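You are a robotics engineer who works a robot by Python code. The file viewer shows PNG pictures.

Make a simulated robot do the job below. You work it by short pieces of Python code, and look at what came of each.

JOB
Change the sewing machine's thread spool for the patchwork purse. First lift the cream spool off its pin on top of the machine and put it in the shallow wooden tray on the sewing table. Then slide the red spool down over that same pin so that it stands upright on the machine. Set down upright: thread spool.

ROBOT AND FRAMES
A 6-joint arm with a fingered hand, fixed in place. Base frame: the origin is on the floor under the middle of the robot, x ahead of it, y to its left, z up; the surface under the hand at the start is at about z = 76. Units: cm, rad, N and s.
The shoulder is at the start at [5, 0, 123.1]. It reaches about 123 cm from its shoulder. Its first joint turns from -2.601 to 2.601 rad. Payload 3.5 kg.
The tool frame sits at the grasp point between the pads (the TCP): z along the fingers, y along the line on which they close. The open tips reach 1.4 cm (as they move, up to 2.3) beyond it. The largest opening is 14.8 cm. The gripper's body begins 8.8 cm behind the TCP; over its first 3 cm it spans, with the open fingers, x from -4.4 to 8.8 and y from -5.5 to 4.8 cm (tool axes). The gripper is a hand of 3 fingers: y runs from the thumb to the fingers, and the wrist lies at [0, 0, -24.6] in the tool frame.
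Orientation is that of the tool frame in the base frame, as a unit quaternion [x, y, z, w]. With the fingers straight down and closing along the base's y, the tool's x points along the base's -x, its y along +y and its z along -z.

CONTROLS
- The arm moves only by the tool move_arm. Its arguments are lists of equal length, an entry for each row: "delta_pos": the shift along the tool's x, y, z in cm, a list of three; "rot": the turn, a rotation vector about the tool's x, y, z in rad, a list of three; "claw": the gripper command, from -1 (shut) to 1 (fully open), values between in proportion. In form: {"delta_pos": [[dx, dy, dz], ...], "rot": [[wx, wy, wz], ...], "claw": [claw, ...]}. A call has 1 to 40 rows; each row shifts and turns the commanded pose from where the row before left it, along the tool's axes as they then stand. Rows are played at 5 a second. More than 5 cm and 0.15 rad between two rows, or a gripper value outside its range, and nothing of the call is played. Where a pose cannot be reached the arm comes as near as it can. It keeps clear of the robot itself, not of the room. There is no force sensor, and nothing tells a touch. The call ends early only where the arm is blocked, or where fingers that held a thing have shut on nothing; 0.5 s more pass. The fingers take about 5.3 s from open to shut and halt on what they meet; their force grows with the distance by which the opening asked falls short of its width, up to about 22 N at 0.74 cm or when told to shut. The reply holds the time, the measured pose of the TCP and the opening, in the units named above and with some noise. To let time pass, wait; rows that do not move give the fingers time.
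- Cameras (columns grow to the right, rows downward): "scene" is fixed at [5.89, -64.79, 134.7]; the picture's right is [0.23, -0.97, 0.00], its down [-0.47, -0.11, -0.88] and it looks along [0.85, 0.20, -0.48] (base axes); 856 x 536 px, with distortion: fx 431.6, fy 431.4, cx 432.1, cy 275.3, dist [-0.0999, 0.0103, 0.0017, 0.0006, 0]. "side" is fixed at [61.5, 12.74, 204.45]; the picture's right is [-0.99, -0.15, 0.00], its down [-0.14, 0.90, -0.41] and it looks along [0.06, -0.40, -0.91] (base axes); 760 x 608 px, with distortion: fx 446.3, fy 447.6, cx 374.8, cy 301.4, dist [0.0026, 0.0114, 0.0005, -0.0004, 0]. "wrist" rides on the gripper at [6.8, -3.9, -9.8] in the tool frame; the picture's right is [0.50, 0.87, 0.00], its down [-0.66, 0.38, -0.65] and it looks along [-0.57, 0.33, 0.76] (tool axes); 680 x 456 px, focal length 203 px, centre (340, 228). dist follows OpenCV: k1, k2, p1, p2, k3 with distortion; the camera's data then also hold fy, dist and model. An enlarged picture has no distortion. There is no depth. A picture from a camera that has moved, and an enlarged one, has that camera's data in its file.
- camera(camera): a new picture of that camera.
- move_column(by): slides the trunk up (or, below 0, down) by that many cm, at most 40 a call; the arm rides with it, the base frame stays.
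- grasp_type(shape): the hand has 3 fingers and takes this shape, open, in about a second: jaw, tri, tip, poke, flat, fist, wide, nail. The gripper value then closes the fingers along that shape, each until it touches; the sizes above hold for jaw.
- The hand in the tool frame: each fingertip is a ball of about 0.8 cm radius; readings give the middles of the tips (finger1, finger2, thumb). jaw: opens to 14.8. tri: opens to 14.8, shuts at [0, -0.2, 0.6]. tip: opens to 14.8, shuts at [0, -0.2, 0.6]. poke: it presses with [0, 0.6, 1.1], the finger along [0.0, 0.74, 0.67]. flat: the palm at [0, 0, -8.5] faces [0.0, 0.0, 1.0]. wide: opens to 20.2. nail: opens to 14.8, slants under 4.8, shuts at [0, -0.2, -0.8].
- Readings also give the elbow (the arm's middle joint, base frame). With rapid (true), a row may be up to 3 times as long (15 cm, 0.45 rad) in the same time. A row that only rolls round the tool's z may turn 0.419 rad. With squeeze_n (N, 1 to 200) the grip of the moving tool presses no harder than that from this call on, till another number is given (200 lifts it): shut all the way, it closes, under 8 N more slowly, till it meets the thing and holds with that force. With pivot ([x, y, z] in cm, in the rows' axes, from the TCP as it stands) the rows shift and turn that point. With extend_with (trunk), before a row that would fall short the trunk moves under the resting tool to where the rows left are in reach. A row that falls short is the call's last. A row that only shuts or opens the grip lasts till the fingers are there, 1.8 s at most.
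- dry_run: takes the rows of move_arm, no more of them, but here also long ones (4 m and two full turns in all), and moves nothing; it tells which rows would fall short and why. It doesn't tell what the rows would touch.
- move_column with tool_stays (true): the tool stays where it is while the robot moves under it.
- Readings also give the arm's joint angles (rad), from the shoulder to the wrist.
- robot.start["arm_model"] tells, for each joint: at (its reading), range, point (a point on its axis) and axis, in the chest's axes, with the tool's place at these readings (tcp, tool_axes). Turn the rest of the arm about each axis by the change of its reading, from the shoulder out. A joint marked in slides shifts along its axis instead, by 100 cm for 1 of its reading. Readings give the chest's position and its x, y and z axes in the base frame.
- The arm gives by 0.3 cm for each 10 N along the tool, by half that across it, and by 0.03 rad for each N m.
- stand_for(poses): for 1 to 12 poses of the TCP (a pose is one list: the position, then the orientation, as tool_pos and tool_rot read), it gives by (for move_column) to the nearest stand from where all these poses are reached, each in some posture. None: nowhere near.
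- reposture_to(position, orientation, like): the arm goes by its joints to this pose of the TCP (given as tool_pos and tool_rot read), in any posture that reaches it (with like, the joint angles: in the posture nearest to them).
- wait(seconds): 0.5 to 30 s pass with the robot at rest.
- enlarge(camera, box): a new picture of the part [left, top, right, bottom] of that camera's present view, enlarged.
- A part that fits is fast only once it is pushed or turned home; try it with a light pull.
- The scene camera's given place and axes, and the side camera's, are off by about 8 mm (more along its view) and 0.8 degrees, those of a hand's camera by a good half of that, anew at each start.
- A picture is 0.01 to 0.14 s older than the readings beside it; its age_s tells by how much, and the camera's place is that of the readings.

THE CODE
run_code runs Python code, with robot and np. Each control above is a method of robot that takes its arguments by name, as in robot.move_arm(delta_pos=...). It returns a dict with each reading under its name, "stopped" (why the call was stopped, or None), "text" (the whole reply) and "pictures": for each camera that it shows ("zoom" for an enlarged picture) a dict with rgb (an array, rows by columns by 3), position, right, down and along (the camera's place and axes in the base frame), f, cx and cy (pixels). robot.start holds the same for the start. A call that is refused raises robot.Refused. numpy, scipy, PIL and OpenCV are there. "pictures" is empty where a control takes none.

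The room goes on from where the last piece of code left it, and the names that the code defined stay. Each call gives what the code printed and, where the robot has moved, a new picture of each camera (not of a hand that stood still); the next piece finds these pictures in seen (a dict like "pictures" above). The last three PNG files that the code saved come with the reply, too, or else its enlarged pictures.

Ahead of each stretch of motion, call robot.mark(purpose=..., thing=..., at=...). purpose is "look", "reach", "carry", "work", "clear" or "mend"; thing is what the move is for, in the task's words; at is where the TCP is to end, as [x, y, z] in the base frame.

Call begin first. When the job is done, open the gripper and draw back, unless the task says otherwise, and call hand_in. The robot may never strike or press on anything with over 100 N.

Request:
begin()

```text
The code runs in /workdir/runs/start0.
clock: 0.0
tool_pos: [83.42, -28.45, 98.57]
tool_rot: [0.0, 1.0, 0.0, 0.0]
width: 14.8
shape: jaw
fingertips: [[7.19, 4.11, 0.59], [-7.06, 4.02, 0.58], [-0.04, -8.27, 0.57]]
joint angles: [0.347, 0.0, 0.166, 0.227, 0.0, -1.571, -1.918]
elbow: [73.91, -25.06, 122.83]
trunk travel left (down, up): [-74.6, 22.4]
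chest position: [0.11, 0.02, 123.13]
chest axes: [[1.0, 0.0, 0.0], [0.0, 1.0, 0.0], [0.0, 0.0, 1.0]]
at 0 s; pictures: scene, wrist, side
```

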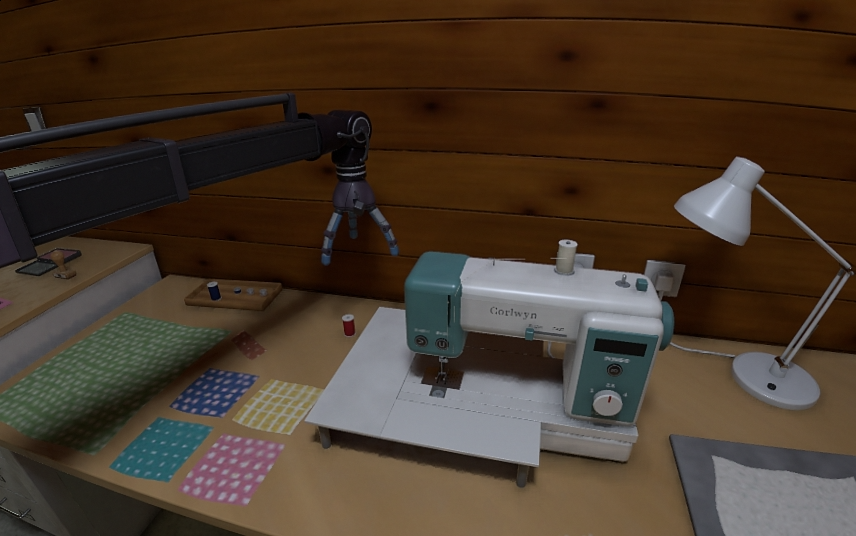

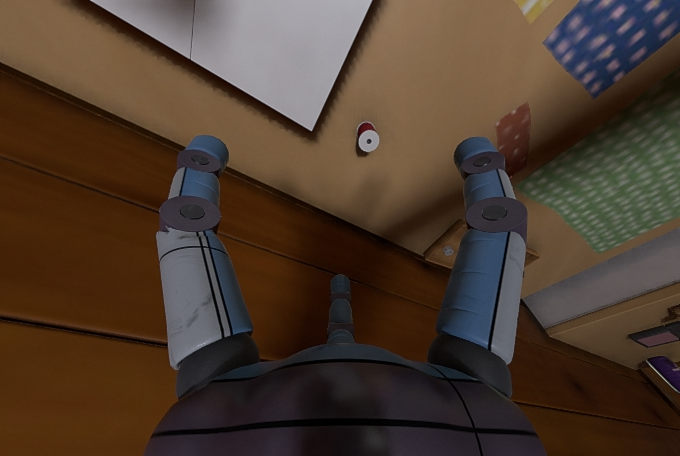

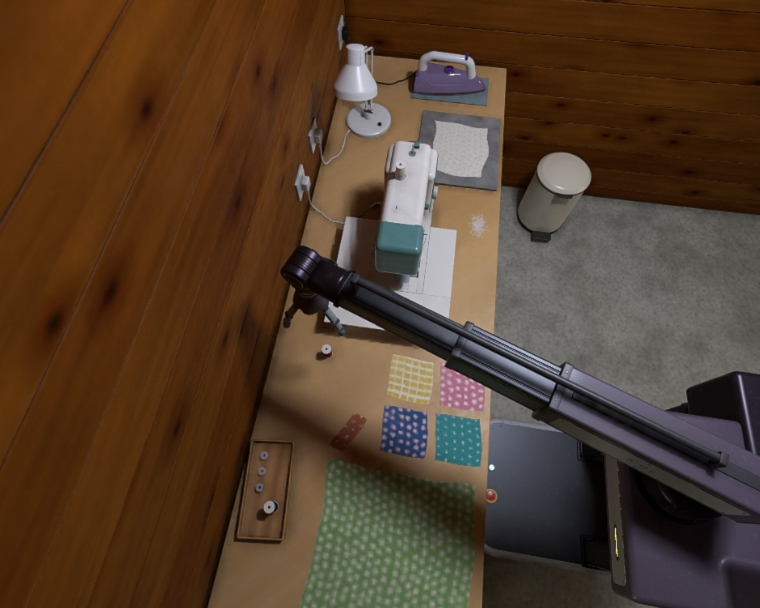

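```python
import json
from PIL import Image
print({k:v for k,v in robot.start.items() if k not in('pictures',)})
for k,p in robot.start['pictures'].items():
    print(k,{a:b for a,b in p.items() if a!='rgb'})
Z={}
def zoom(cam,box,name):
    r=robot.enlarge(camera=cam,box=box)
    p=r['pictures']['zoom']; Z[name]=p
    Image.fromarray(p['rgb']).save(name+'.png')
    print(name,p['rgb'].shape,{a:b for a,b in p.items() if a!='rgb'})
    return p
zoom('scene',[520,220,620,295],'a1')
zoom('scene',[315,300,385,350],'a2')
zoom('scene',[175,260,295,325],'a3')
```

```text
{'stopped': None, 'text': 'clock: 0.0\ntool_pos: [83.42, -28.45, 98.57]\ntool_rot: [0.0, 1.0, 0.0, 0.0]\nwidth: 14.8\nshape: jaw\nfingertips: [[7.19, 4.11, 0.59], [-7.06, 4.02, 0.58], [-0.04, -8.27, 0.57]]\njoint angles: [0.347, 0.0, 0.166, 0.227, 0.0, -1.571, -1.918]\nelbow: [73.91, -25.06, 122.83]\ntrunk travel left (down, up): [-74.6, 22.4]\nchest position: [0.11, 0.02, 123.13]\nchest axes: [[1.0, 0.0, 0.0], [0.0, 1.0, 0.0], [0.0, 0.0, 1.0]]', 'clock': 0.0, 'tool_pos': [83.42, -28.45, 98.57], 'tool_rot': [0.0, 1.0, 0.0, 0.0], 'width': 14.8, 'shape': 'jaw', 'fingertips': [[7.19, 4.11, 0.59], [-7.06, 4.02, 0.58], [-0.04, -8.27, 0.57]], 'joint angles': [0.347, 0.0, 0.166, 0.227, 0.0, -1.571, -1.918], 'elbow': [73.91, -25.06, 122.83], 'trunk travel left (down, up)': [-74.6, 22.4], 'chest position': [0.11, 0.02, 123.13], 'chest axes': [[1.0, 0.0, 0.0], [0.0, 1.0, 0.0], [0.0, 0.0, 1.0]], 'arm_model': {'at': [0.34802, 0.0, 0.16598, 0.22777, 0.0, -1.5708, -1.91881], 'range': [[-2.56563, 2.56563], [0.0, 0.0], [0.0, 0.27925], [0.0, 0.27925], [-2.86234, 2.86234], [-2.00713, 2.00713], [-3.00197, 3.00197]], 'point': [[5.0, 0.0, -10.99], [5.0, 0.0, 0.01], [50.68, -16.58, 0.01], [73.97, -25.03, 0.01], [73.97, -25.03, 0.01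], [83.37, -28.44, 0.01], [83.37, -28.44, -6.49]], 'axis': [[0.0, 0.0, -1.0], [0.0, 0.0, 0.0], [0.94, -0.3411, 0.0], [0.94, -0.3411, 0.0], [0.94, -0.3411, 0.0], [-0.3411, -0.94, 0.0], [-0.0001, 0.0, -1.0]], 'slides': [False, False, True, True, False, False, False], 'tcp': [83.37, -28.44, -24.56], 'tool_axes': [[-1.0, 0.0, 0.0001], [0.0, 1.0, 0.0], [-0.0001, 0.0, -1.0]]}}
scene {'position': array([  5.89, -64.79, 134.7 ]), 'right': array([ 0.2322, -0.9727,  0.    ]), 'down': array([-0.4653, -0.1111, -0.8782]), 'along': array([ 0.8541,  0.2039, -0.4784]), 'f': 431.6, 'cx': 432.1, 'cy': 275.3, 'fy': 431.4, 'dist': array([-0.0999,  0.0103,  0.0017,  0.0006,  0.    ]), 'model': 'radial', 'age_s': 0.051}
wrist {'position': array([ 76.65, -32.24, 108.3 ]), 'right': array([-4.994e-01,  8.664e-01,  2.000e-04]), 'down': array([0.6557, 0.3778, 0.6537]), 'along': array([ 0.5663,  0.3266, -0.7568]), 'f': 203.3, 'cx': 340.0, 'cy': 228.0, 'age_s': 0.021}
side {'position': array([ 61.5 ,  12.74, 204.45]), 'right': array([-0.9883, -0.1524,  0.    ]), 'down': array([-0.1392,  0.9029, -0.4067]), 'along': array([ 0.062 , -0.4019, -0.9136]), 'f': 446.3, 'cx': 374.8, 'cy': 301.4, 'fy': 447.6, 'dist': array([ 0.0026,  0.0114,  0.0005, -0.0004,  0.    ]), 'model': 'radial', 'age_s': 0.111}
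a1 (537, 856, 3) {'position': array([  5.89, -64.79, 134.7 ]), 'right': array([ 0.2322, -0.9727,  0.    ]), 'down': array([-0.4653, -0.1111, -0.8782]), 'along': array([ 0.8541,  0.2039, -0.4784]), 'f': 3024.2, 'cx': -553.5, 'cy': 397.0, 'age_s': 0.051}
a2 (537, 856, 3) {'position': array([  5.89, -64.79, 134.7 ]), 'right': array([ 0.2322, -0.9727,  0.    ]), 'down': array([-0.4653, -0.1111, -0.8782]), 'along': array([ 0.8541,  0.2039, -0.4784]), 'f': 4571.5, 'cx': 1304.8, 'cy': -262.2, 'age_s': 0.051}
a3 (537, 856, 3) {'position': array([  5.89, -64.79, 134.7 ]), 'right': array([ 0.2322, -0.9727,  0.    ]), 'down': array([-0.4653, -0.1111, -0.8782]), 'along': array([ 0.8541,  0.2039, -0.4784]), 'f': 2865.8, 'cx': 1776.0, 'cy': 151.1, 'age_s': 0.051}
at 0 s; pictures: a1.png, a2.png, a3.png
```

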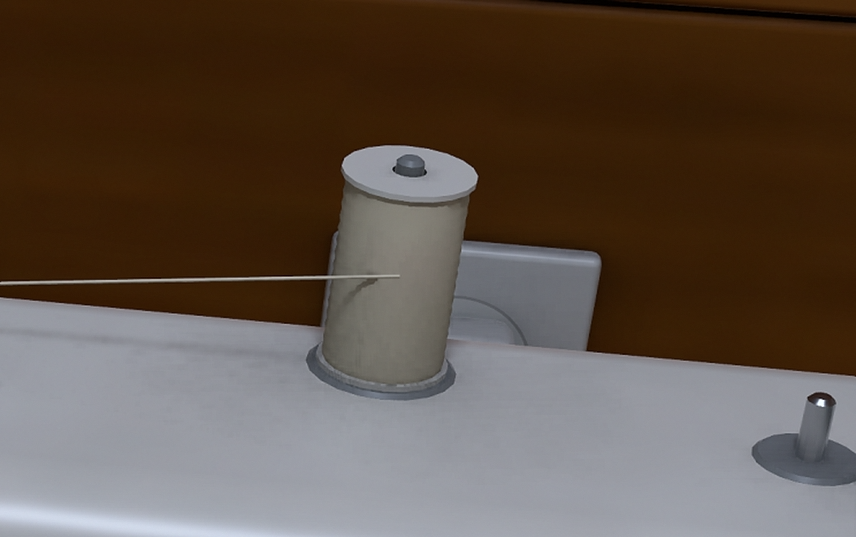

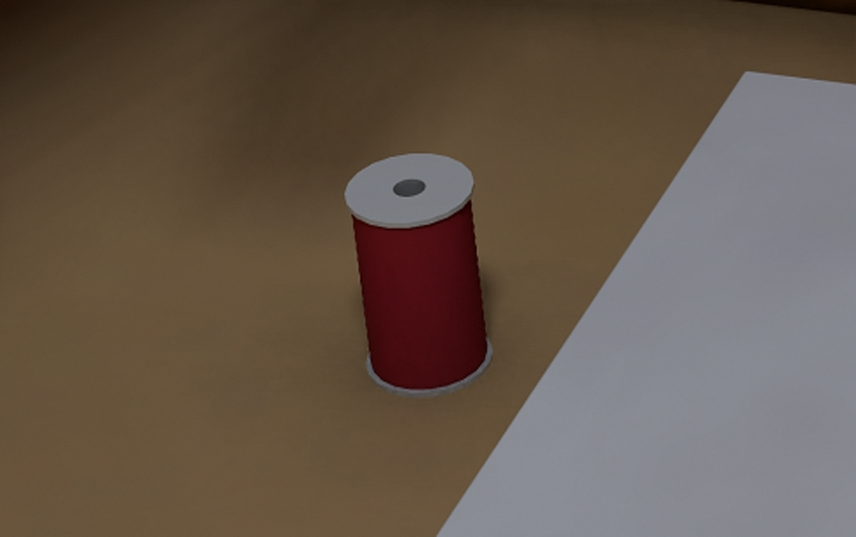

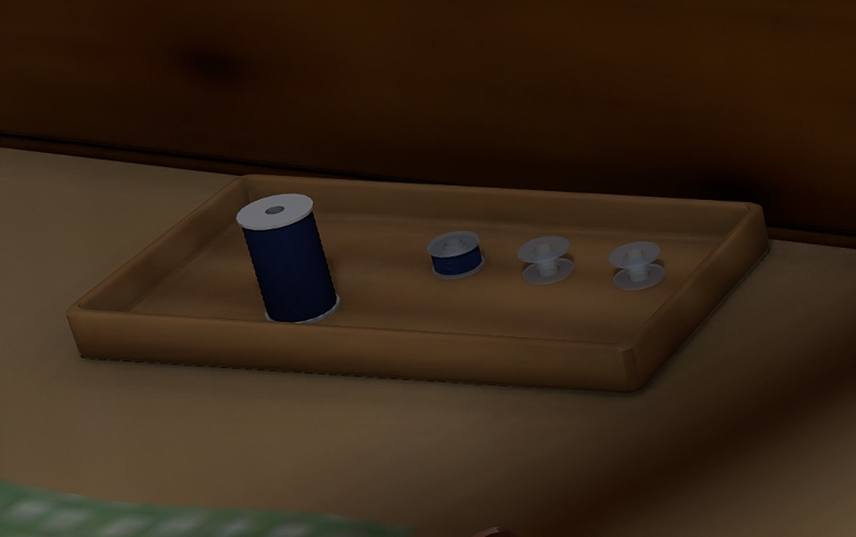

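```python
zoom('side',[365,135,450,203],'b1')
zoom('side',[276,295,371,371],'b2')
zoom('side',[195,430,345,550],'b3')
```

```text
b1 (607, 760, 3) {'position': array([ 61.5 ,  12.74, 204.45]), 'right': array([-0.9883, -0.1524,  0.    ]), 'down': array([-0.1392,  0.9029, -0.4067]), 'along': array([ 0.062 , -0.4019, -0.9136]), 'f': 3988.8, 'cx': 87.2, 'cy': 1483.3, 'age_s': 0.111}
b2 (607, 760, 3) {'position': array([ 61.5 ,  12.74, 204.45]), 'right': array([-0.9883, -0.1524,  0.    ]), 'down': array([-0.1392,  0.9029, -0.4067]), 'along': array([ 0.062 , -0.4019, -0.9136]), 'f': 3571.6, 'cx': 790.2, 'cy': 51.2, 'age_s': 0.111}
b3 (607, 760, 3) {'position': array([ 61.5 ,  12.74, 204.45]), 'right': array([-0.9883, -0.1524,  0.    ]), 'down': array([-0.1392,  0.9029, -0.4067]), 'along': array([ 0.062 , -0.4019, -0.9136]), 'f': 2264.3, 'cx': 910.2, 'cy': -648.3, 'age_s': 0.111}
at 0 s; pictures: b1.png, b2.png, b3.png
```

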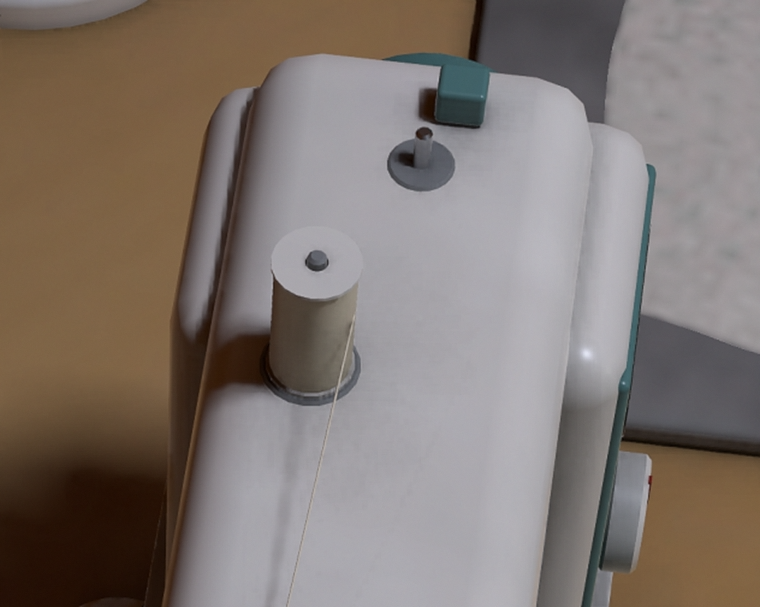

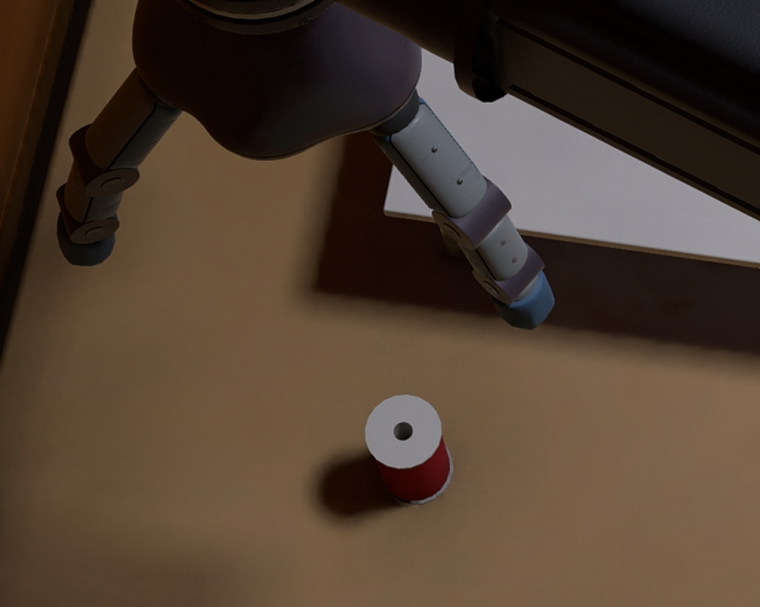

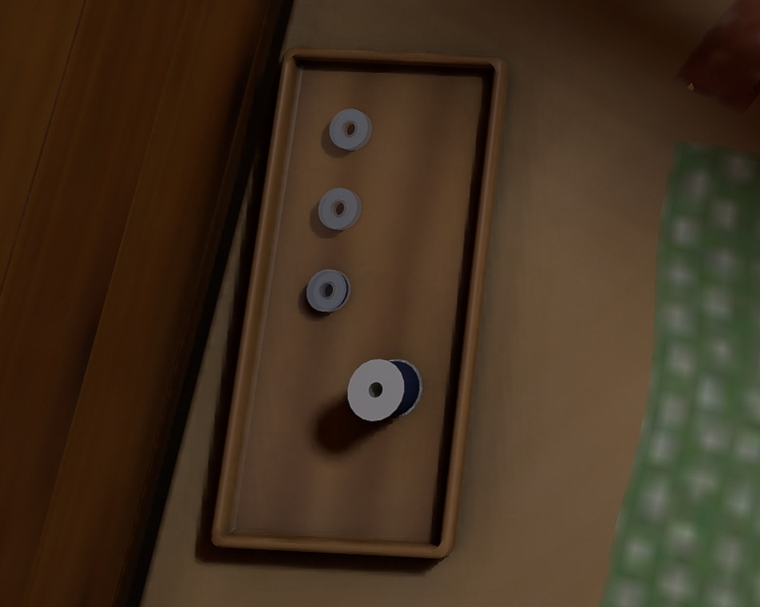

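```python
zoom('wrist',[310,100,424,176],'c1')
zoom('scene',[270,160,450,273],'c2')
zoom('scene',[395,210,685,392],'c3')
```

```text
c1 (456, 680, 3) {'position': array([ 76.65, -32.24, 108.3 ]), 'right': array([-4.994e-01,  8.664e-01,  2.000e-04]), 'down': array([0.6557, 0.3778, 0.6537]), 'along': array([ 0.5663,  0.3266, -0.7568]), 'f': 1212.6, 'cx': 178.9, 'cy': 764.8, 'age_s': 0.021}
c2 (537, 856, 3) {'position': array([  5.89, -64.79, 134.7 ]), 'right': array([ 0.2322, -0.9727,  0.    ]), 'down': array([-0.4653, -0.1111, -0.8782]), 'along': array([ 0.8541,  0.2039, -0.4784]), 'f': 1996.4, 'cx': 770.1, 'cy': 547.0, 'age_s': 0.051}
c3 (537, 856, 3) {'position': array([  5.89, -64.79, 134.7 ]), 'right': array([ 0.2322, -0.9727,  0.    ]), 'down': array([-0.4653, -0.1111, -0.8782]), 'along': array([ 0.8541,  0.2039, -0.4784]), 'f': 1221.3, 'cx': 107.6, 'cy': 192.9, 'age_s': 0.051}
at 0 s; pictures: c1.png, c2.png, c3.png
```

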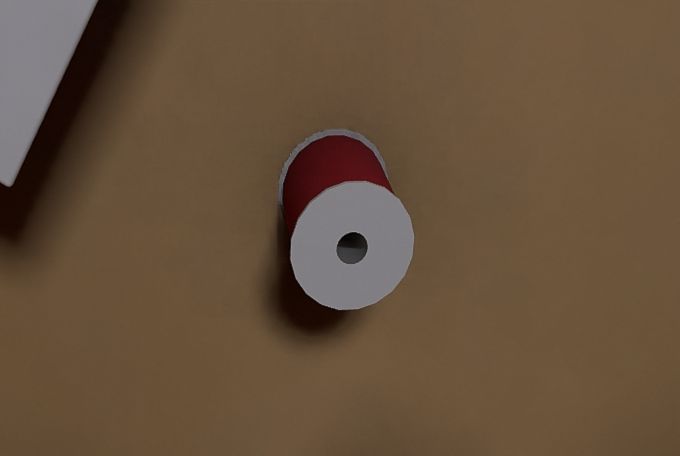

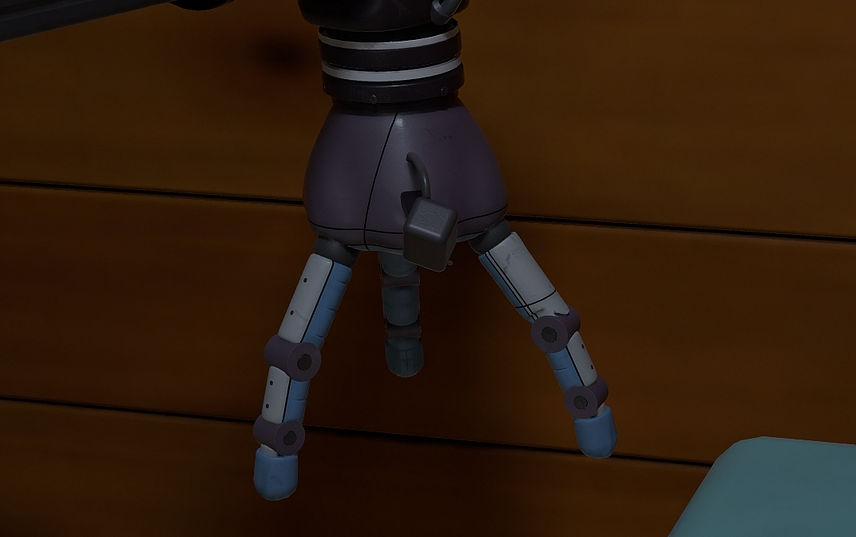

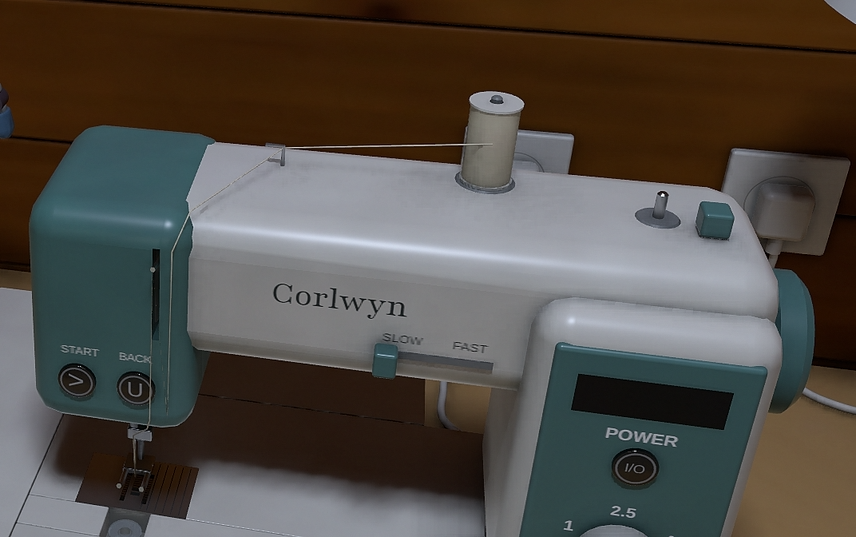

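```python
from scipy.spatial.transform import Rotation as R
np.set_printoptions(precision=3,suppress=True)
def ray(p,uv):
    d=np.array(p['along'])+np.array(p['right'])*(uv[0]-p['cx'])/p['f']+np.array(p['down'])*(uv[1]-p['cy'])/p.get('fy',p['f'])
    return np.array(p['position'],float),d/np.linalg.norm(d)
def tri(*obs):
    A=np.zeros((3,3));b=np.zeros(3);rs=[]
    for n,uv in obs:
        o,d=ray(Z[n],uv);M=np.eye(3)-np.outer(d,d);A+=M;b+=M@o;rs.append((o,M))
    x=np.linalg.solve(A,b)
    return x,[round(float(np.linalg.norm(M@(x-o))),2) for o,M in rs]
def onz(n,uv,z):
    o,d=ray(Z[n],uv);return o+d*(z-o[2])/d[2]
def proj(p,X):
    v=np.array(X)-p['position'];zz=v@p['along']
    return np.array([p['cx']+p['f']*(v@p['right'])/zz,p['cy']+p.get('fy',p['f'])*(v@p['down'])/zz])
print('cream top',tri(('a1',(410,171)),('b1',(317,262))))
print('pin top',tri(('a1',(410,156)),('b1',(317,256))))
print('winder pin',tri(('a1',(822,396)),('b1',(424,131))))
print('winder base',tri(('a1',(810,456)),('b1',(421,163))))
print('red top',tri(('a2',(409,187)),('b2',(403,431))),tri(('a2',(409,187)),('b2',(403,431)),('c1',(352,247))),tri(('a2',(409,187)),('c1',(352,247))))
print('blue top',tri(('a3',(275,210)),('b3',(376,390))))
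for n,a,b in [('bob1',(454,242),(326,290)),('bob2',(544,248),(338,209)),('bob3',(635,253),(349,129)),('tr NL',(72,311),(447,552)),('tr NR',(630,346),(503,61)),('tr FR',(757,205),(289,51)),('tr FL',(243,176),(217,543))]:
    print(n,tri(('a3',a),('b3',b)))
print('ext corner',tri(('a2',(746,71)),('b2',(385,211)),('c1',(10,186))))
print('finger1',tri(('c2',(276,481)),('b2',(527,304))), 'expected',[83.42-7.1,-28.45+4.1,98.57-.6])
print('finger2',tri(('c2',(404,360)),('b2',(86,243))), 'expected',[83.42+7.1,-28.45+4.1,98.57-.6])
```

```text
cream top (array([ 67.316, -70.998, 108.341]), [0.03, 0.03])
pin top (array([ 67.327, -70.945, 108.673]), [0.04, 0.04])
winder pin (array([ 64.795, -79.405, 105.337]), [0.03, 0.03])
winder base (array([ 64.787, -79.431, 103.919]), [0.07, 0.07])
red top (array([ 82.224, -25.93 ,  77.843]), [0.46, 0.46]) (array([ 82.432, -25.201,  78.276]), [1.09, 0.62, 1.34]) (array([ 83.397, -24.643,  77.276]), [1.08, 1.08])
blue top (array([88.811, 17.808, 77.284]), [0.75, 0.75])
bob1 (array([93.346, 13.66 , 73.77 ]), [0.7, 0.7])
bob2 (array([93.717,  9.625, 73.814]), [0.69, 0.69])
bob3 (array([94.111,  5.558, 73.912]), [0.66, 0.66])
tr NL (array([84.159, 24.603, 74.283]), [0.91, 0.91])
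tr NR (array([86.483,  0.793, 74.734]), [0.74, 0.74])
tr FR (array([98.216,  2.166, 74.418]), [0.56, 0.56])
tr FL (array([95.876, 26.058, 73.924]), [0.85, 0.85])
ext corner (array([ 84.447, -32.662,  80.862]), [0.86, 0.72, 1.17])
finger1 (array([ 76.251, -25.449,  95.455]), [0.47, 0.47]) expected [76.32000000000001, -24.35, 97.97]
finger2 (array([ 90.89 , -25.392,  95.085]), [0.37, 0.37]) expected [90.52, -24.35, 97.97]
at 0 s; pictures: none, as the robot has not moved
```

```python
r=robot.dry_run(delta_pos=[[0,0,-5]]*4,rot=[[0,0,0]]*4,claw=[1]*4);print(r['text'])
r=robot.dry_run(delta_pos=[[0,0,-20],[16,-42,0],[0,0,10]],rot=[[0,0,0]]*3,claw=[1]*3);print(r['text'])
r=robot.dry_run(delta_pos=[[-6,38,0],[0,0,20]],rot=[[0,0,0]]*2,claw=[1]*2);print(r['text'])
print(robot.stand_for(poses=[[67.3,-70,108,0,1,0,0],[67.3,-70,118,0,1,0,0]])['text'])
print(robot.stand_for(poses=[[67.3,-70,108,0,1,0,0]])['text'])
zoom('wrist',[450,0,680,154],'d1')
zoom('scene',[150,320,340,440],'d2')
zoom('side',[320,340,490,476],'d3')
```

```text
would fall short: row 1, 2, 3, 4 (row 1: the arm can't take that pose from this posture; short by 5.1 cm and 0.0 rad; the last pose is in reach with the trunk moved by 20.0 cm; with extend_with the robot looks for a place from which the rows are in reach)
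fingertips at the last pose, as now bent (base frame): [[76.3, -24.3, 117.9], [90.5, -24.3, 117.9], [83.4, -36.6, 117.9]]
would fall short: row 1, 2, 3 (row 1: the arm can't take that pose from this posture; short by 20.1 cm and 0.0 rad; the last pose is in reach with the trunk moved by 10.0 cm; with extend_with the robot looks for a place from which the rows are in reach)
fingertips at the last pose, as now bent (base frame): [[60.3, -66.3, 107.9], [74.5, -66.3, 107.9], [67.4, -78.6, 107.9]]
would fall short: row 2 (row 2: the arm can't take that pose from this posture; short by 20.1 cm and 0.0 rad; the last pose is in reach with the trunk moved by -20.0 cm; with extend_with the robot looks for a place from which the rows are in reach)
fingertips at the last pose, as now bent (base frame): [[82.3, 13.7, 77.9], [96.5, 13.7, 77.9], [89.4, 1.4, 77.9]]
by: None
by: None
d1 (456, 680, 3) {'position': array([ 76.65, -32.24, 108.3 ]), 'right': array([-0.499,  0.866,  0.   ]), 'down': array([0.656, 0.378, 0.654]), 'along': array([ 0.566,  0.327, -0.757]), 'f': 601.0, 'cx': -325.2, 'cy': 674.1, 'age_s': 0.021}
d2 (537, 856, 3) {'position': array([  5.89, -64.79, 134.7 ]), 'right': array([ 0.232, -0.973,  0.   ]), 'down': array([-0.465, -0.111, -0.878]), 'along': array([ 0.854,  0.204, -0.478]), 'f': 1779.9, 'cx': 1238.0, 'cy': -184.8, 'age_s': 0.051}
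d3 (607, 760, 3) {'position': array([ 61.5 ,  12.74, 204.45]), 'right': array([-0.988, -0.152,  0.   ]), 'down': array([-0.139,  0.903, -0.407]), 'along': array([ 0.062, -0.402, -0.914]), 'f': 1995.3, 'cx': 244.7, 'cy': -171.3, 'age_s': 0.111}
at 0 s; pictures: scene, wrist, side, d1.png, d2.png, d3.png
```

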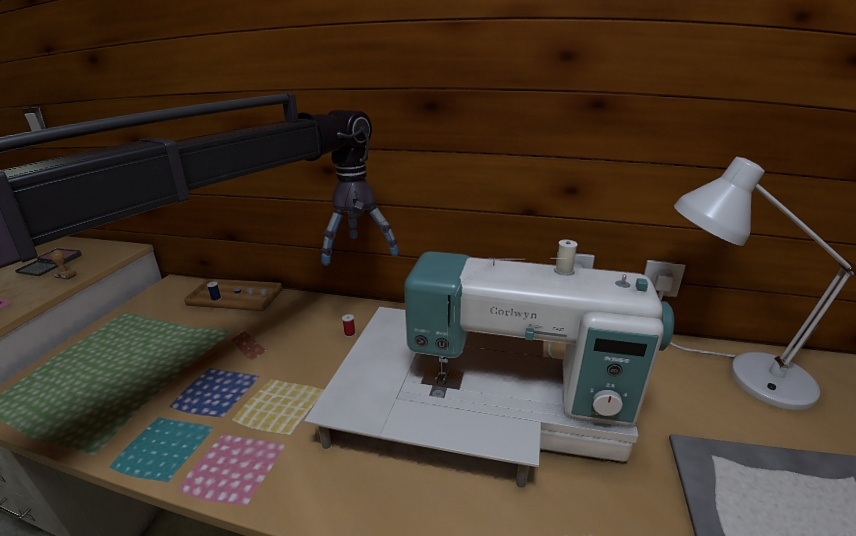

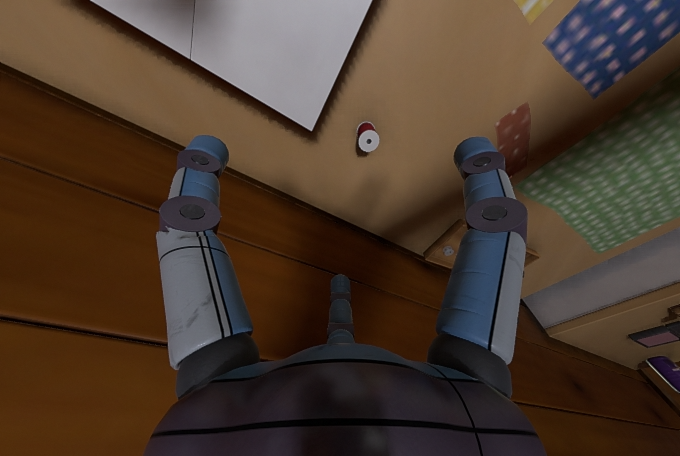

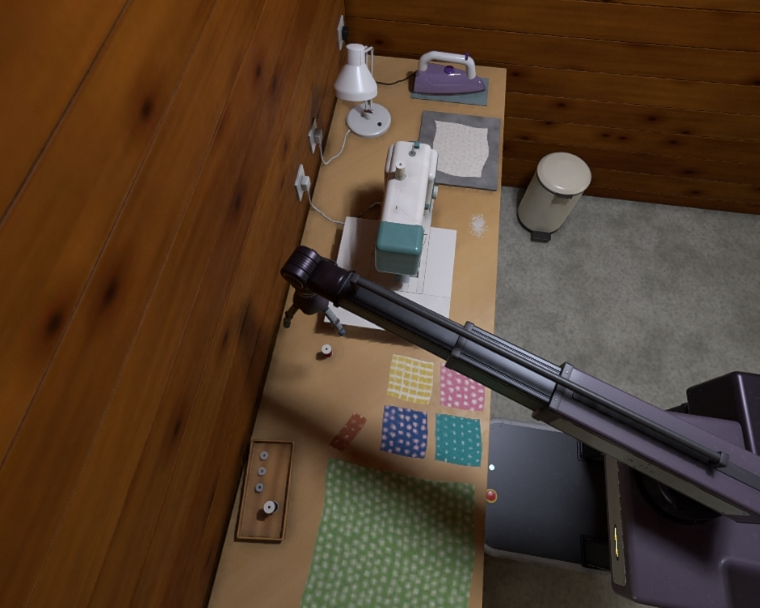

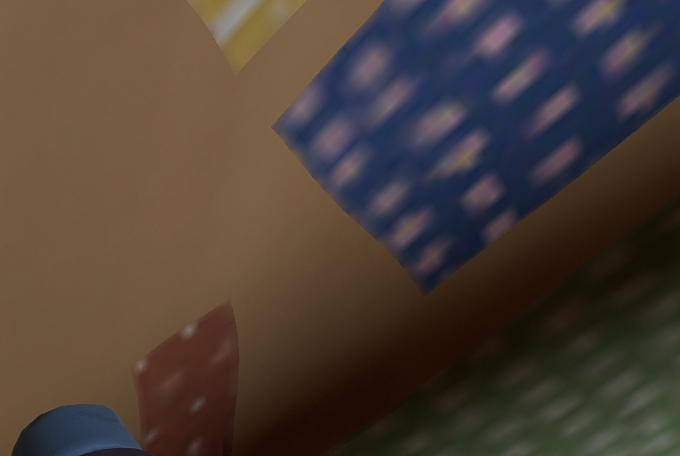

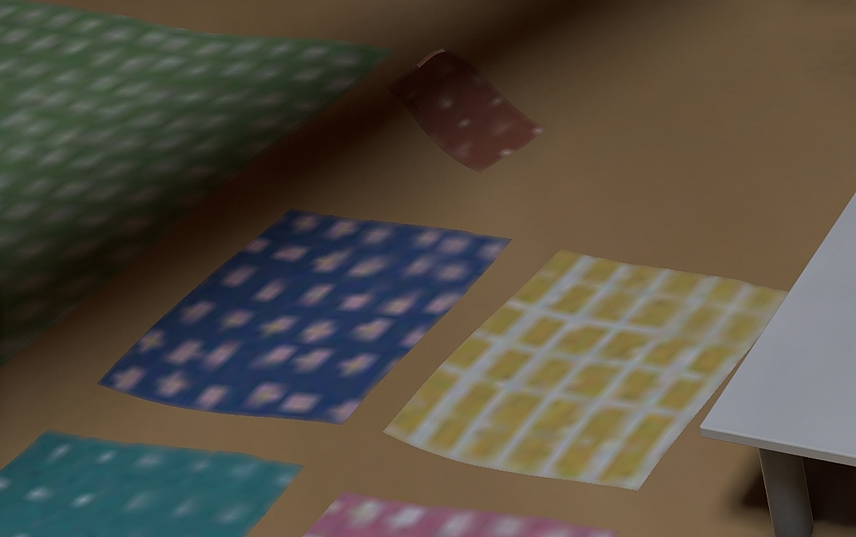

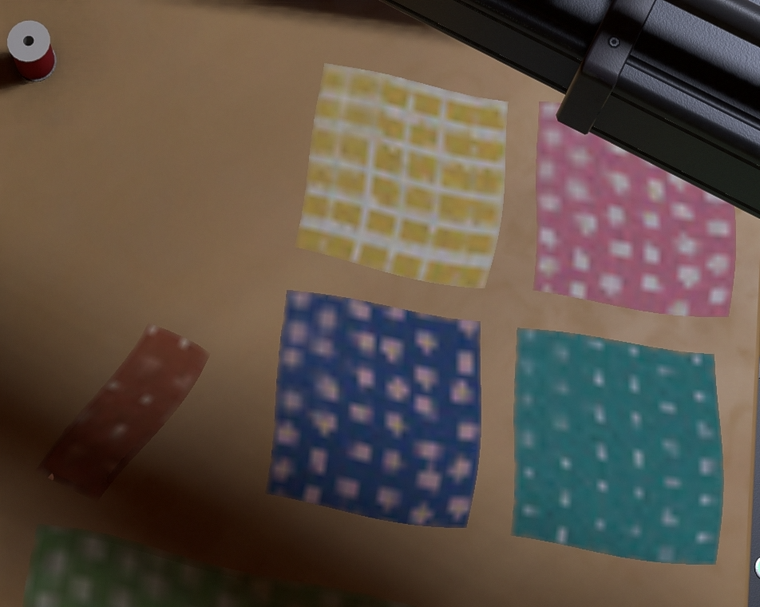

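```python
zoom('scene',[500,330,856,536],'e1')
zoom('side',[320,95,510,250],'e2')
zoom('wrist',[160,110,540,365],'e3')
```

```text
e1 (537, 856, 3) {'position': array([  5.89, -64.79, 134.7 ]), 'right': array([ 0.232, -0.973,  0.   ]), 'down': array([-0.465, -0.111, -0.878]), 'along': array([ 0.854,  0.204, -0.478]), 'f': 867.5, 'cx': -137.0, 'cy': -91.3, 'age_s': 0.051}
e2 (607, 760, 3) {'position': array([ 61.5 ,  12.74, 204.45]), 'right': array([-0.988, -0.152,  0.   ]), 'down': array([-0.139,  0.903, -0.407]), 'along': array([ 0.062, -0.402, -0.914]), 'f': 1752.8, 'cx': 222.2, 'cy': 808.0, 'age_s': 0.111}
e3 (456, 680, 3) {'position': array([ 76.65, -32.24, 108.3 ]), 'right': array([-0.499,  0.866,  0.   ]), 'down': array([0.656, 0.378, 0.654]), 'along': array([ 0.566,  0.327, -0.757]), 'f': 363.5, 'cx': 322.1, 'cy': 211.0, 'age_s': 0.021}
at 0 s; pictures: e1.png, e2.png, e3.png
```

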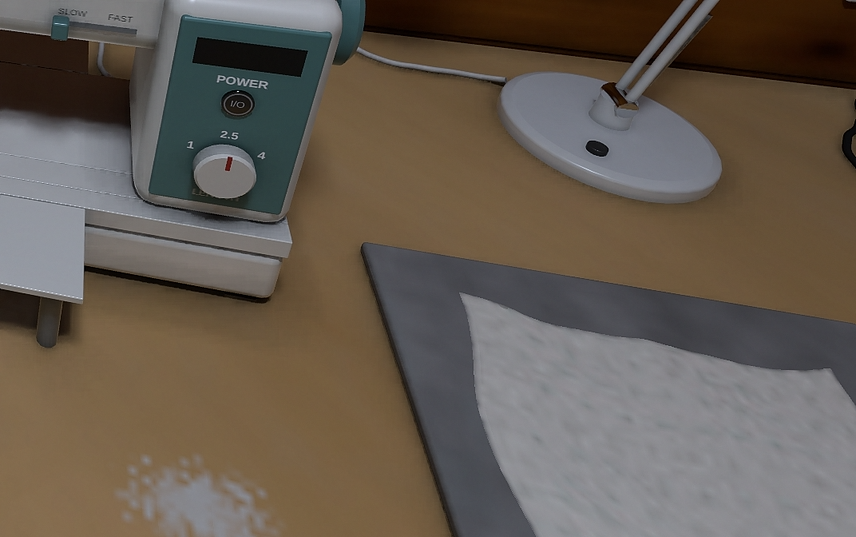

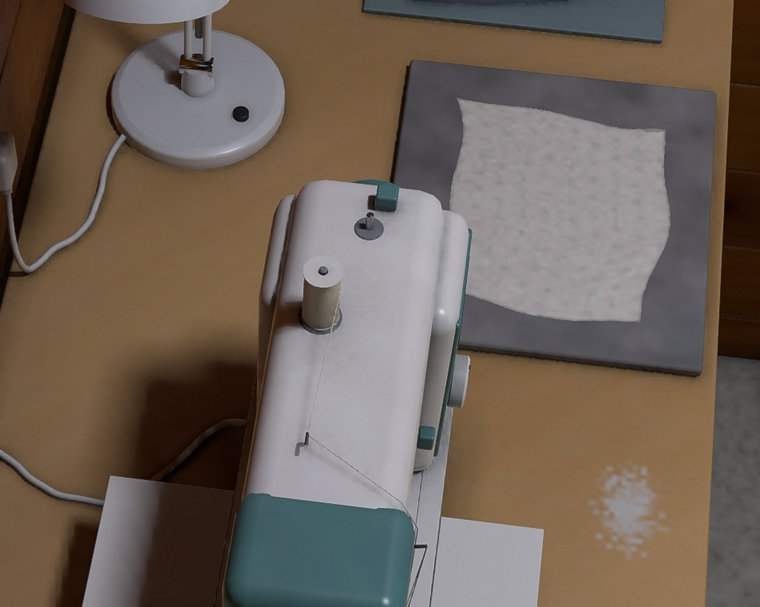

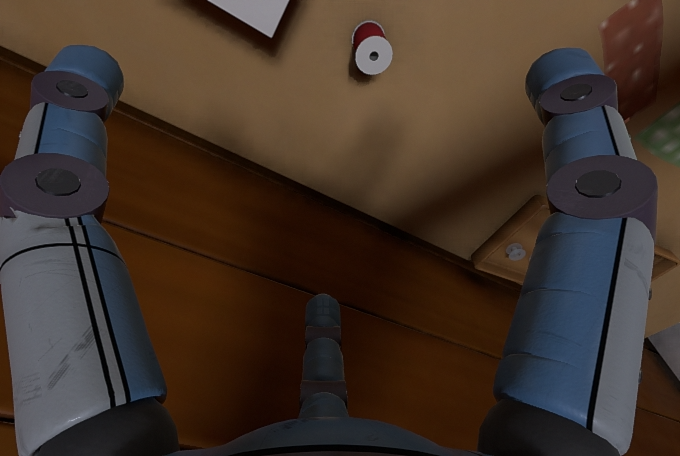

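```python
from scipy.optimize import least_squares
def camof(n):
    p=Z[n]['position']
    if np.allclose(p,[5.89,-64.79,134.7],atol=.05):return 0
    if np.allclose(p,[61.5,12.74,204.45],atol=.05):return 1
    return 2
def corr(n,c):
    p=dict(Z[n]);k=camof(n);t=c[6*k:6*k+3];w=c[6*k+3:6*k+6]
    M=np.array([p['right'],p['down'],p['along']]).T
    p['position']=p['position']+M@t
    M2=M@R.from_rotvec(w).as_matrix()
    p['right'],p['down'],p['along']=M2.T
    return p
OBS={
'cream':[('a1',(410,171),2),('b1',(317,262),2)],
'pin':[('a1',(410,157),3),('b1',(317,256),3)],
'wpin':[('a1',(822,396),3),('b1',(424,131),3)],
'wbase':[('a1',(810,456),4),('b1',(421,163),3)],
'red':[('a2',(409,187),2),('b2',(403,431),2),('c1',(352,247),2)],
'blue':[('a3',(275,210),2),('b3',(376,390),2)],
'bob1':[('a3',(454,242),3),('b3',(326,290),3)],
'bob2':[('a3',(544,248),3),('b3',(338,209),3)],
'bob3':[('a3',(635,253),3),('b3',(349,129),3)],
'trNL':[('a3',(72,311),6),('b3',(447,552),6)],
'trNR':[('a3',(630,346),6),('b3',(503,61),6)],
'trFR':[('a3',(757,205),6),('b3',(289,51),6)],
'trFL':[('a3',(243,176),6),('b3',(217,543),6)],
'ext':[('a2',(746,71),3),('b2',(385,211),3),('c1',(10,186),4)],
'yFL':[('d1',(236,74),2),('d2',(559,250),2),('d3',(296,247),2)],
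'bFR':[('d1',(272,127),2),('d2',(511,239),2),('d3',(287,290),2)],
'bFL':[('d1',(426,295),2),('d2',(290,209),2),('d3',(268,493),2)],
'bNL':[('d2',(98,383),2),('d3',(467,527),2)],
'bNR':[('d2',(342,424),2),('d3',(480,321),2)],
'yNL':[('d2',(384,432),2),('d3',(485,288),2)],
'yNR':[('d2',(638,489),2),('d3',(508,101),2)],
'tFL':[('d2',(49,431),2),('d3',(512,535),2)],
'tFR':[('d2',(304,465),2),('d3',(518,328),2)],
'pFL':[('d2',(340,492),2),('d3',(534,290),2)],
's1':[('d1',(230,299),3),('d2',(481,172),3),('d3',(209,353),3)],
's2':[('d1',(133,366),3),('d2',(545,130),3),('d3',(150,324),3)],
'lamp':[('e1',(597,146),1.5),('e2',(241,112),2)],
'cloth':[('e1',(831,369),1.5),('e2',(457,98),2)],
'extNR':[('e1',(83,299),1.5),('e2',(544,529),2)],
'f1':[('c2',(276,479),4),('b2',(527,304),5)],
'f2':[('c2',(404,359),4),('b2',(86,241),5),('e3',(323,308),3)],
'th':[('c2',(597,438),4)],
}
T0=np.array([83.39,-28.44,98.57])
KNOWN={'f1':(T0+[-7.12,4.1,-.58],.1),'f2':(T0+[7.12,4.1,-.58],.1),'th':(T0+[0,-8.22,-.58],.1)}
PLANE=['yFL','bFR','bFL','bNL','bNR','yNL','yNR','tFL','tFR','pFL']
SIG=np.array([.5,.5,.9,.01,.01,.01]*2+[.3,.3,.5,.006,.006,.006])
EXTRA=[lambda P:[(P['ext'][2]-P['extNR'][2])/.05]]
def BA(verbose=True):
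    global C,P
    names=list(OBS)
    x0=[np.zeros(18),[76.]]
    for n in names:
        x0.append(KNOWN[n][0] if n in KNOWN else tri(*[(a,b) for a,b,_ in OBS[n]])[0])
    x0=np.concatenate(x0)
    ims={a for n in names for a,_,_ in OBS[n]}
    def f(x,show=False):
        c=x[:18];zt=x[18];PP={n:x[19+3*i:22+3*i] for i,n in enumerate(names)}
        cs={a:corr(a,c) for a in ims}
        r=list(c/SIG)+[(zt-76)/.5]
        for n in names:
            for a,uv,s in OBS[n]:
                e=(proj(cs[a],PP[n])-uv);r+=list(e/s)
                if show and np.abs(e/s).max()>1.5:print('  res',n,a,e)
            if n in KNOWN:r+=list((PP[n]-KNOWN[n][0])/KNOWN[n][1])
        r+=[(PP[n][2]-zt)/.08 for n in PLANE]
        for g in EXTRA:r+=list(g(PP))
        return np.array(r)
    s=least_squares(f,x0,x_scale='jac')
    f(s.x,True)
    cov=np.linalg.inv(s.jac.T@s.jac);sd=np.sqrt(np.diag(cov))
    C=s.x[:18];P={n:s.x[19+3*i:22+3*i] for i,n in enumerate(names)}
    print('cost',s.cost,'table',s.x[18],sd[18]);print(C.reshape(3,6))
    if verbose:
        for i,n in enumerate(names):
            if verbose is True or n in verbose:print(n,P[n],sd[19+3*i:22+3*i])
BA()
```

```text
cost 9.146743655751969 table 76.14882827561247 0.193221946206581
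[[-0.596 -0.237 -0.419  0.019 -0.011  0.008]
 [-0.038 -0.276  0.335 -0.002 -0.005  0.004]
 [-0.166  0.142 -0.873  0.002  0.002 -0.005]]
cream [ 67.715 -69.766 109.516] [0.239 0.25  0.188]
pin [ 67.724 -69.725 109.829] [0.248 0.254 0.196]
wpin [ 65.24  -78.175 106.344] [0.276 0.298 0.209]
wbase [ 65.24  -78.191 104.94 ] [0.275 0.302 0.214]
red [ 82.174 -24.741  80.675] [0.146 0.118 0.175]
blue [88.241 18.025 81.193] [0.243 0.279 0.237]
bob1 [92.694 13.989 77.787] [0.27  0.279 0.279]
bob2 [93.098 10.061 77.754] [0.263 0.263 0.275]
bob3 [93.516  6.1   77.775] [0.257 0.247 0.271]
trNL [83.724 24.648 78.259] [0.346 0.389 0.394]
trNR [86.18   1.45  78.282] [0.339 0.304 0.376]
trFR [97.506  2.793 78.305] [0.376 0.311 0.403]
trFL [95.04  26.    78.253] [0.382 0.395 0.421]
ext [ 84.027 -32.028  83.504] [0.156 0.121 0.178]
yFL [ 63.276 -15.048  76.133] [0.188 0.168 0.196]
bFR [ 63.414 -12.255  76.154] [0.189 0.176 0.197]
bFL [62.897  0.126 76.146] [0.206 0.222 0.202]
bNL [50.627  0.237 76.157] [0.249 0.252 0.207]
bNR [ 51.072 -12.149  76.15 ] [0.236 0.212 0.203]
yNL [ 51.043 -14.27   76.167] [0.235 0.206 0.203]
yNR [ 50.774 -26.702  76.167] [0.236 0.187 0.201]
tFL [47.852  0.223 76.117] [0.257 0.258 0.207]
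tFR [ 48.701 -12.099  76.154] [0.244 0.217 0.204]
pFL [ 47.84  -14.579  76.147] [0.246 0.213 0.204]
s1 [67.648 -7.65  76.208] [0.194 0.208 0.24 ]
s2 [71.669 -8.837 76.125] [0.19  0.203 0.248]
lamp [  79.885 -114.439   78.535] [0.424 0.532 0.397]
cloth [  59.722 -120.55    77.301] [0.449 0.586 0.418]
extNR [ 48.382 -68.733  83.506] [0.301 0.284 0.183]
f1 [ 76.276 -24.332  97.978] [0.09  0.087 0.091]
f2 [ 90.505 -24.328  97.951] [0.09  0.087 0.09 ]
th [ 83.392 -36.67   97.987] [0.098 0.092 0.093]
at 0 s; pictures: none, as the robot has not moved
```

```python
import cv2
def circ(c,r,n=60):
    t=np.linspace(0,2*np.pi,n,endpoint=False);return np.array(c)+r*np.c_[np.cos(t),np.sin(t),0*t]
def overlay(n,pts,out,cam=None):
    im=Z[n]['rgb'].copy();p=cam or corr(n,C)
    for X in pts:
        u=proj(p,X);cv2.circle(im,(int(round(u[0])),int(round(u[1]))),1,(0,255,0),-1)
    Image.fromarray(im).save(out+'.png')
def cz(n,uv,z):
    o,d=ray(corr(n,C),uv);return o+d*(z-o[2])/d[2]
D=lambda a,b:np.linalg.norm(a-b)
z=P['cream'][2];print('cream flange',D(cz('b1',(271.5,262),z),cz('b1',(362.5,262),z)),'hole',D(cz('a1',(392,169),z),cz('a1',(427,173),z)),'pin',D(cz('a1',(396,166),z),cz('a1',(425,169),z)))
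z=P['red'][2];print('red flange',D(cz('c1',(290,247),z),cz('c1',(414,245),z)),'hole',D(cz('c1',(336,247),z),cz('c1',(368,247),z)))
for n,k in(('a1','cream'),('a2','red'),('c1','red')):
    overlay(n,np.r_[circ(P[k],1.45),circ(P[k]-[0,0,4.55],1.45),circ(P[k],.37,16)],'o_'+n)
```

```text
cream flange 2.7328031601978324 hole 0.7145164673221658 pin 0.5927648395291306
red flange 2.793678752226978 hole 0.7222766522850361
at 0 s; pictures: o_a1.png, o_a2.png, o_c1.png
```

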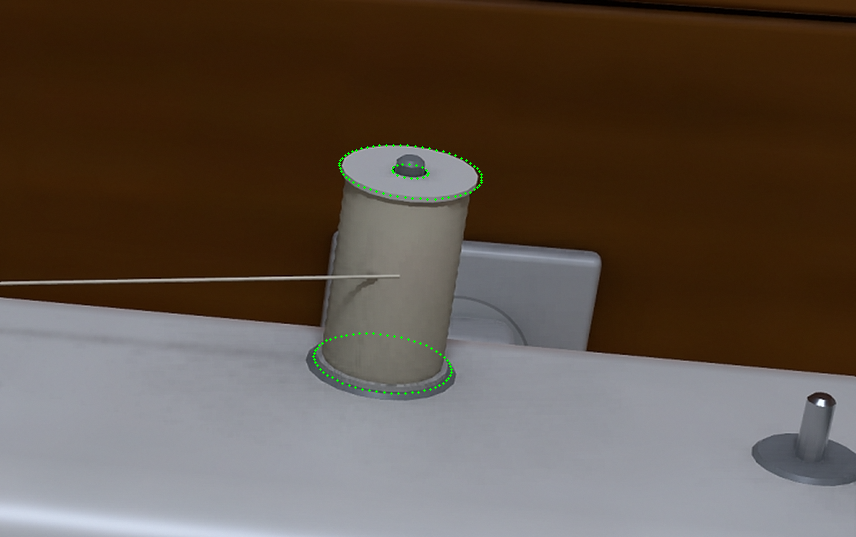

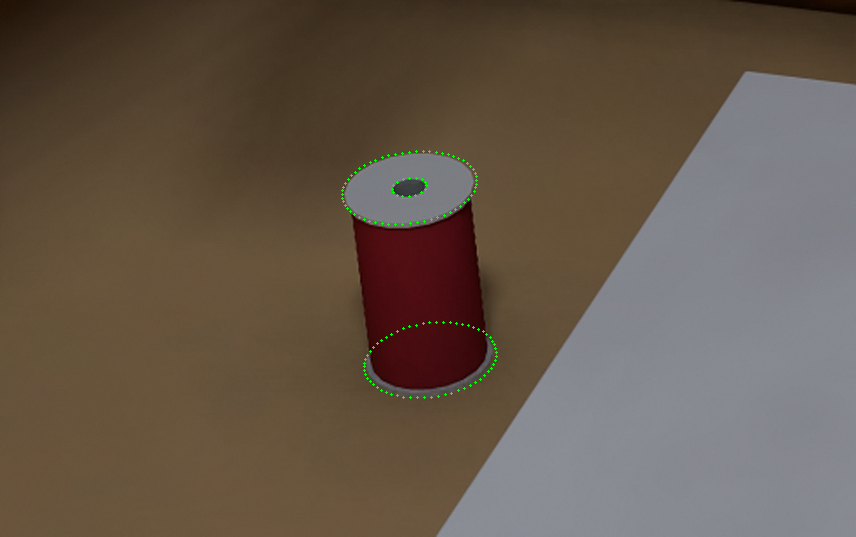

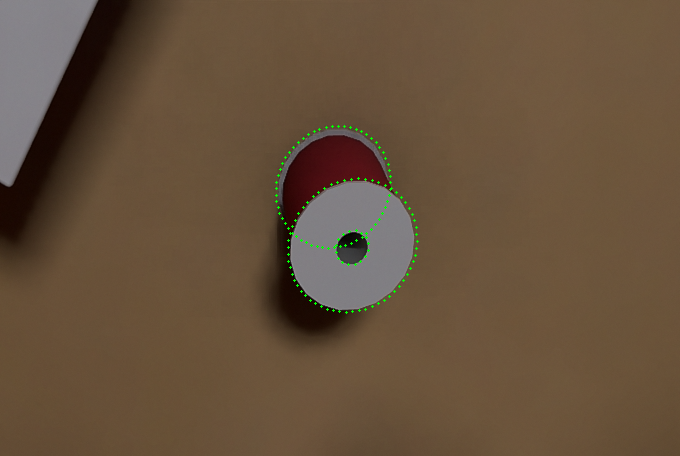

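```python
RT=np.diag([-1.,1,-1])
clawof=lambda w:float(np.clip(2*w/14.8-1,-1,1))
S={'claw':1.0,'r':robot.start}
def rep(r):
    S['r']=r;print({k:r.get(k) for k in('clock','tool_pos','tool_rot','width','fingertips','stopped')});return r
def shift(d,claw=None,n=None,**kw):
    d=np.array([d[0],d[1],0.]);L=np.linalg.norm(d)
    n=n or max(2,int(np.ceil(L/2.8)))
    s=(1-np.cos(np.linspace(0,np.pi,n+1)))/2
    c1=S['claw'] if claw is None else claw
    cl=np.linspace(S['claw'],c1,n+1)[1:]
    r=robot.move_arm(delta_pos=[list(map(float,RT@d*k)) for k in np.diff(s)],rot=[[0,0,0]]*n,claw=list(map(float,cl)),**kw)
    S['claw']=c1;return rep(r)
def col(dz):return rep(robot.move_column(by=float(dz)))
robot.mark(purpose='reach',thing='cream spool',at=[67.72,-69.76,114.0])
col(114-98.57)
r=shift(np.array([67.72,-69.76])-T0[:2],claw=clawof(6.0),n=17)
print(r['text'])
```

```text
{'clock': 2.2, 'tool_pos': [83.4, -28.46, 113.95], 'tool_rot': [0.0, 1.0, 0.0, 0.0], 'width': 14.8, 'fingertips': [[7.19, 4.11, 0.59], [-7.06, 4.02, 0.58], [-0.04, -8.27, 0.57]], 'stopped': None}
{'clock': 6.1, 'tool_pos': [67.75, -69.84, 113.91], 'tool_rot': [0.0, 1.0, 0.0, 0.0], 'width': 5.75, 'fingertips': [[3.15, 1.91, 0.57], [-3.21, 1.95, 0.65], [0.0, -3.63, 0.55]], 'stopped': None}
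clock: 6.1
tool_pos: [67.75, -69.84, 113.91]
tool_rot: [0.0, 1.0, 0.0, 0.0]
width: 5.75
shape: jaw
fingertips: [[3.15, 1.91, 0.57], [-3.21, 1.95, 0.65], [0.0, -3.63, 0.55]]
joint angles: [0.838, 0.0, 0.222, 0.276, 0.0, -1.571, -2.409]
elbow: [61.14, -62.34, 138.4]
joints allow a turn about the tool's z of: [5.411, -0.524]
trunk travel left (down, up): [-90.0, 7.0]
chest position: [-0.05, -0.01, 138.54]
chest axes: [[1.0, 0.0, 0.0], [0.0, 1.0, 0.0], [0.0, 0.0, 1.0]]
at 6 s; pictures: scene, wrist, side
```

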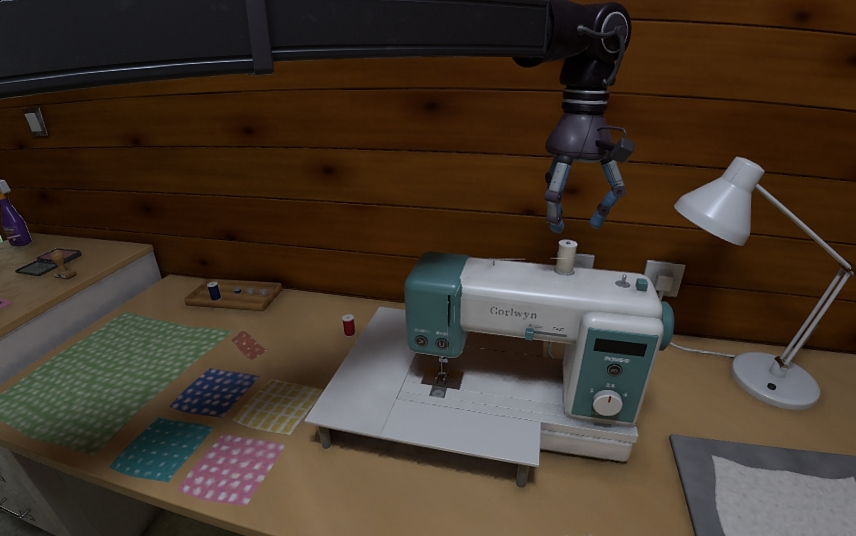

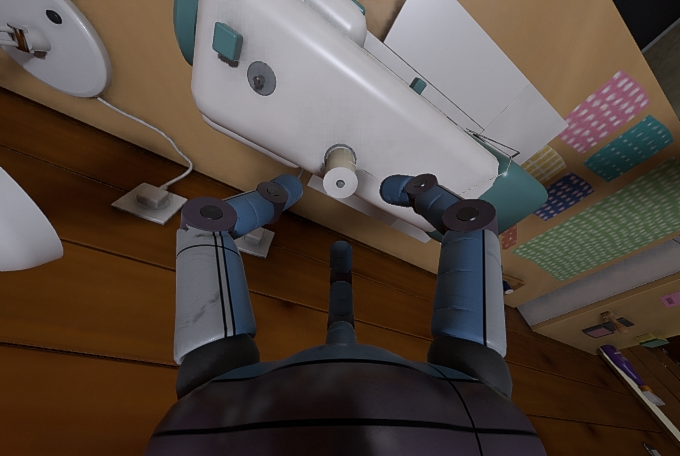

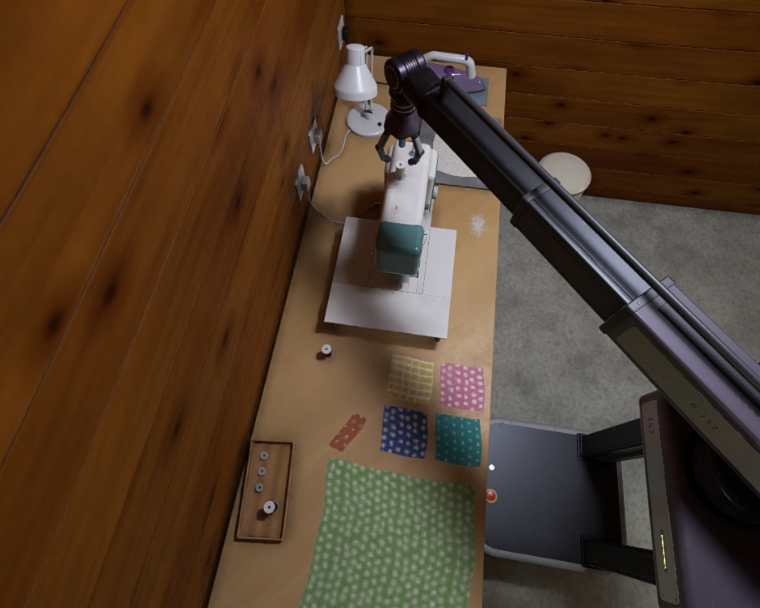

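```python
def zoom(cam,box,name,quiet=True):
    r=robot.enlarge(camera=cam,box=box)
    p=r['pictures']['zoom']; Z[name]=p
    Image.fromarray(p['rgb']).save(name+'.png')
    if cam=='wrist':print(name,p['position'],p['along'],p['f'],p['cx'],p['cy'])
    return r
r=zoom('wrist',[265,130,415,230],'g1');print(r.keys(),r['text'])
zoom('scene',[520,195,650,280],'g2')
zoom('side',[360,125,445,193],'g3')
for i in range(4):
    r=robot.camera(camera='wrist');print(r['pictures']['wrist']['position'],r.get('tool_pos'))
print(proj(corr('g1',C),P['cream']))
```

```text
g1 [ 61.02 -73.66 123.6 ] [ 0.565  0.327 -0.757] 921.6 340.0 445.6
dict_keys(['stopped', 'text', '4.53 times; it has an f, cx and cy of its own', 'pictures']) 4.53 times; it has an f, cx and cy of its own
[ 61.02 -73.66 123.6 ] None
[ 61.02 -73.66 123.6 ] None
[ 61.02 -73.66 123.6 ] None
[ 61.02 -73.66 123.6 ] None
[349.215 253.982]
at 6 s; pictures: g1.png, g2.png, g3.png
```

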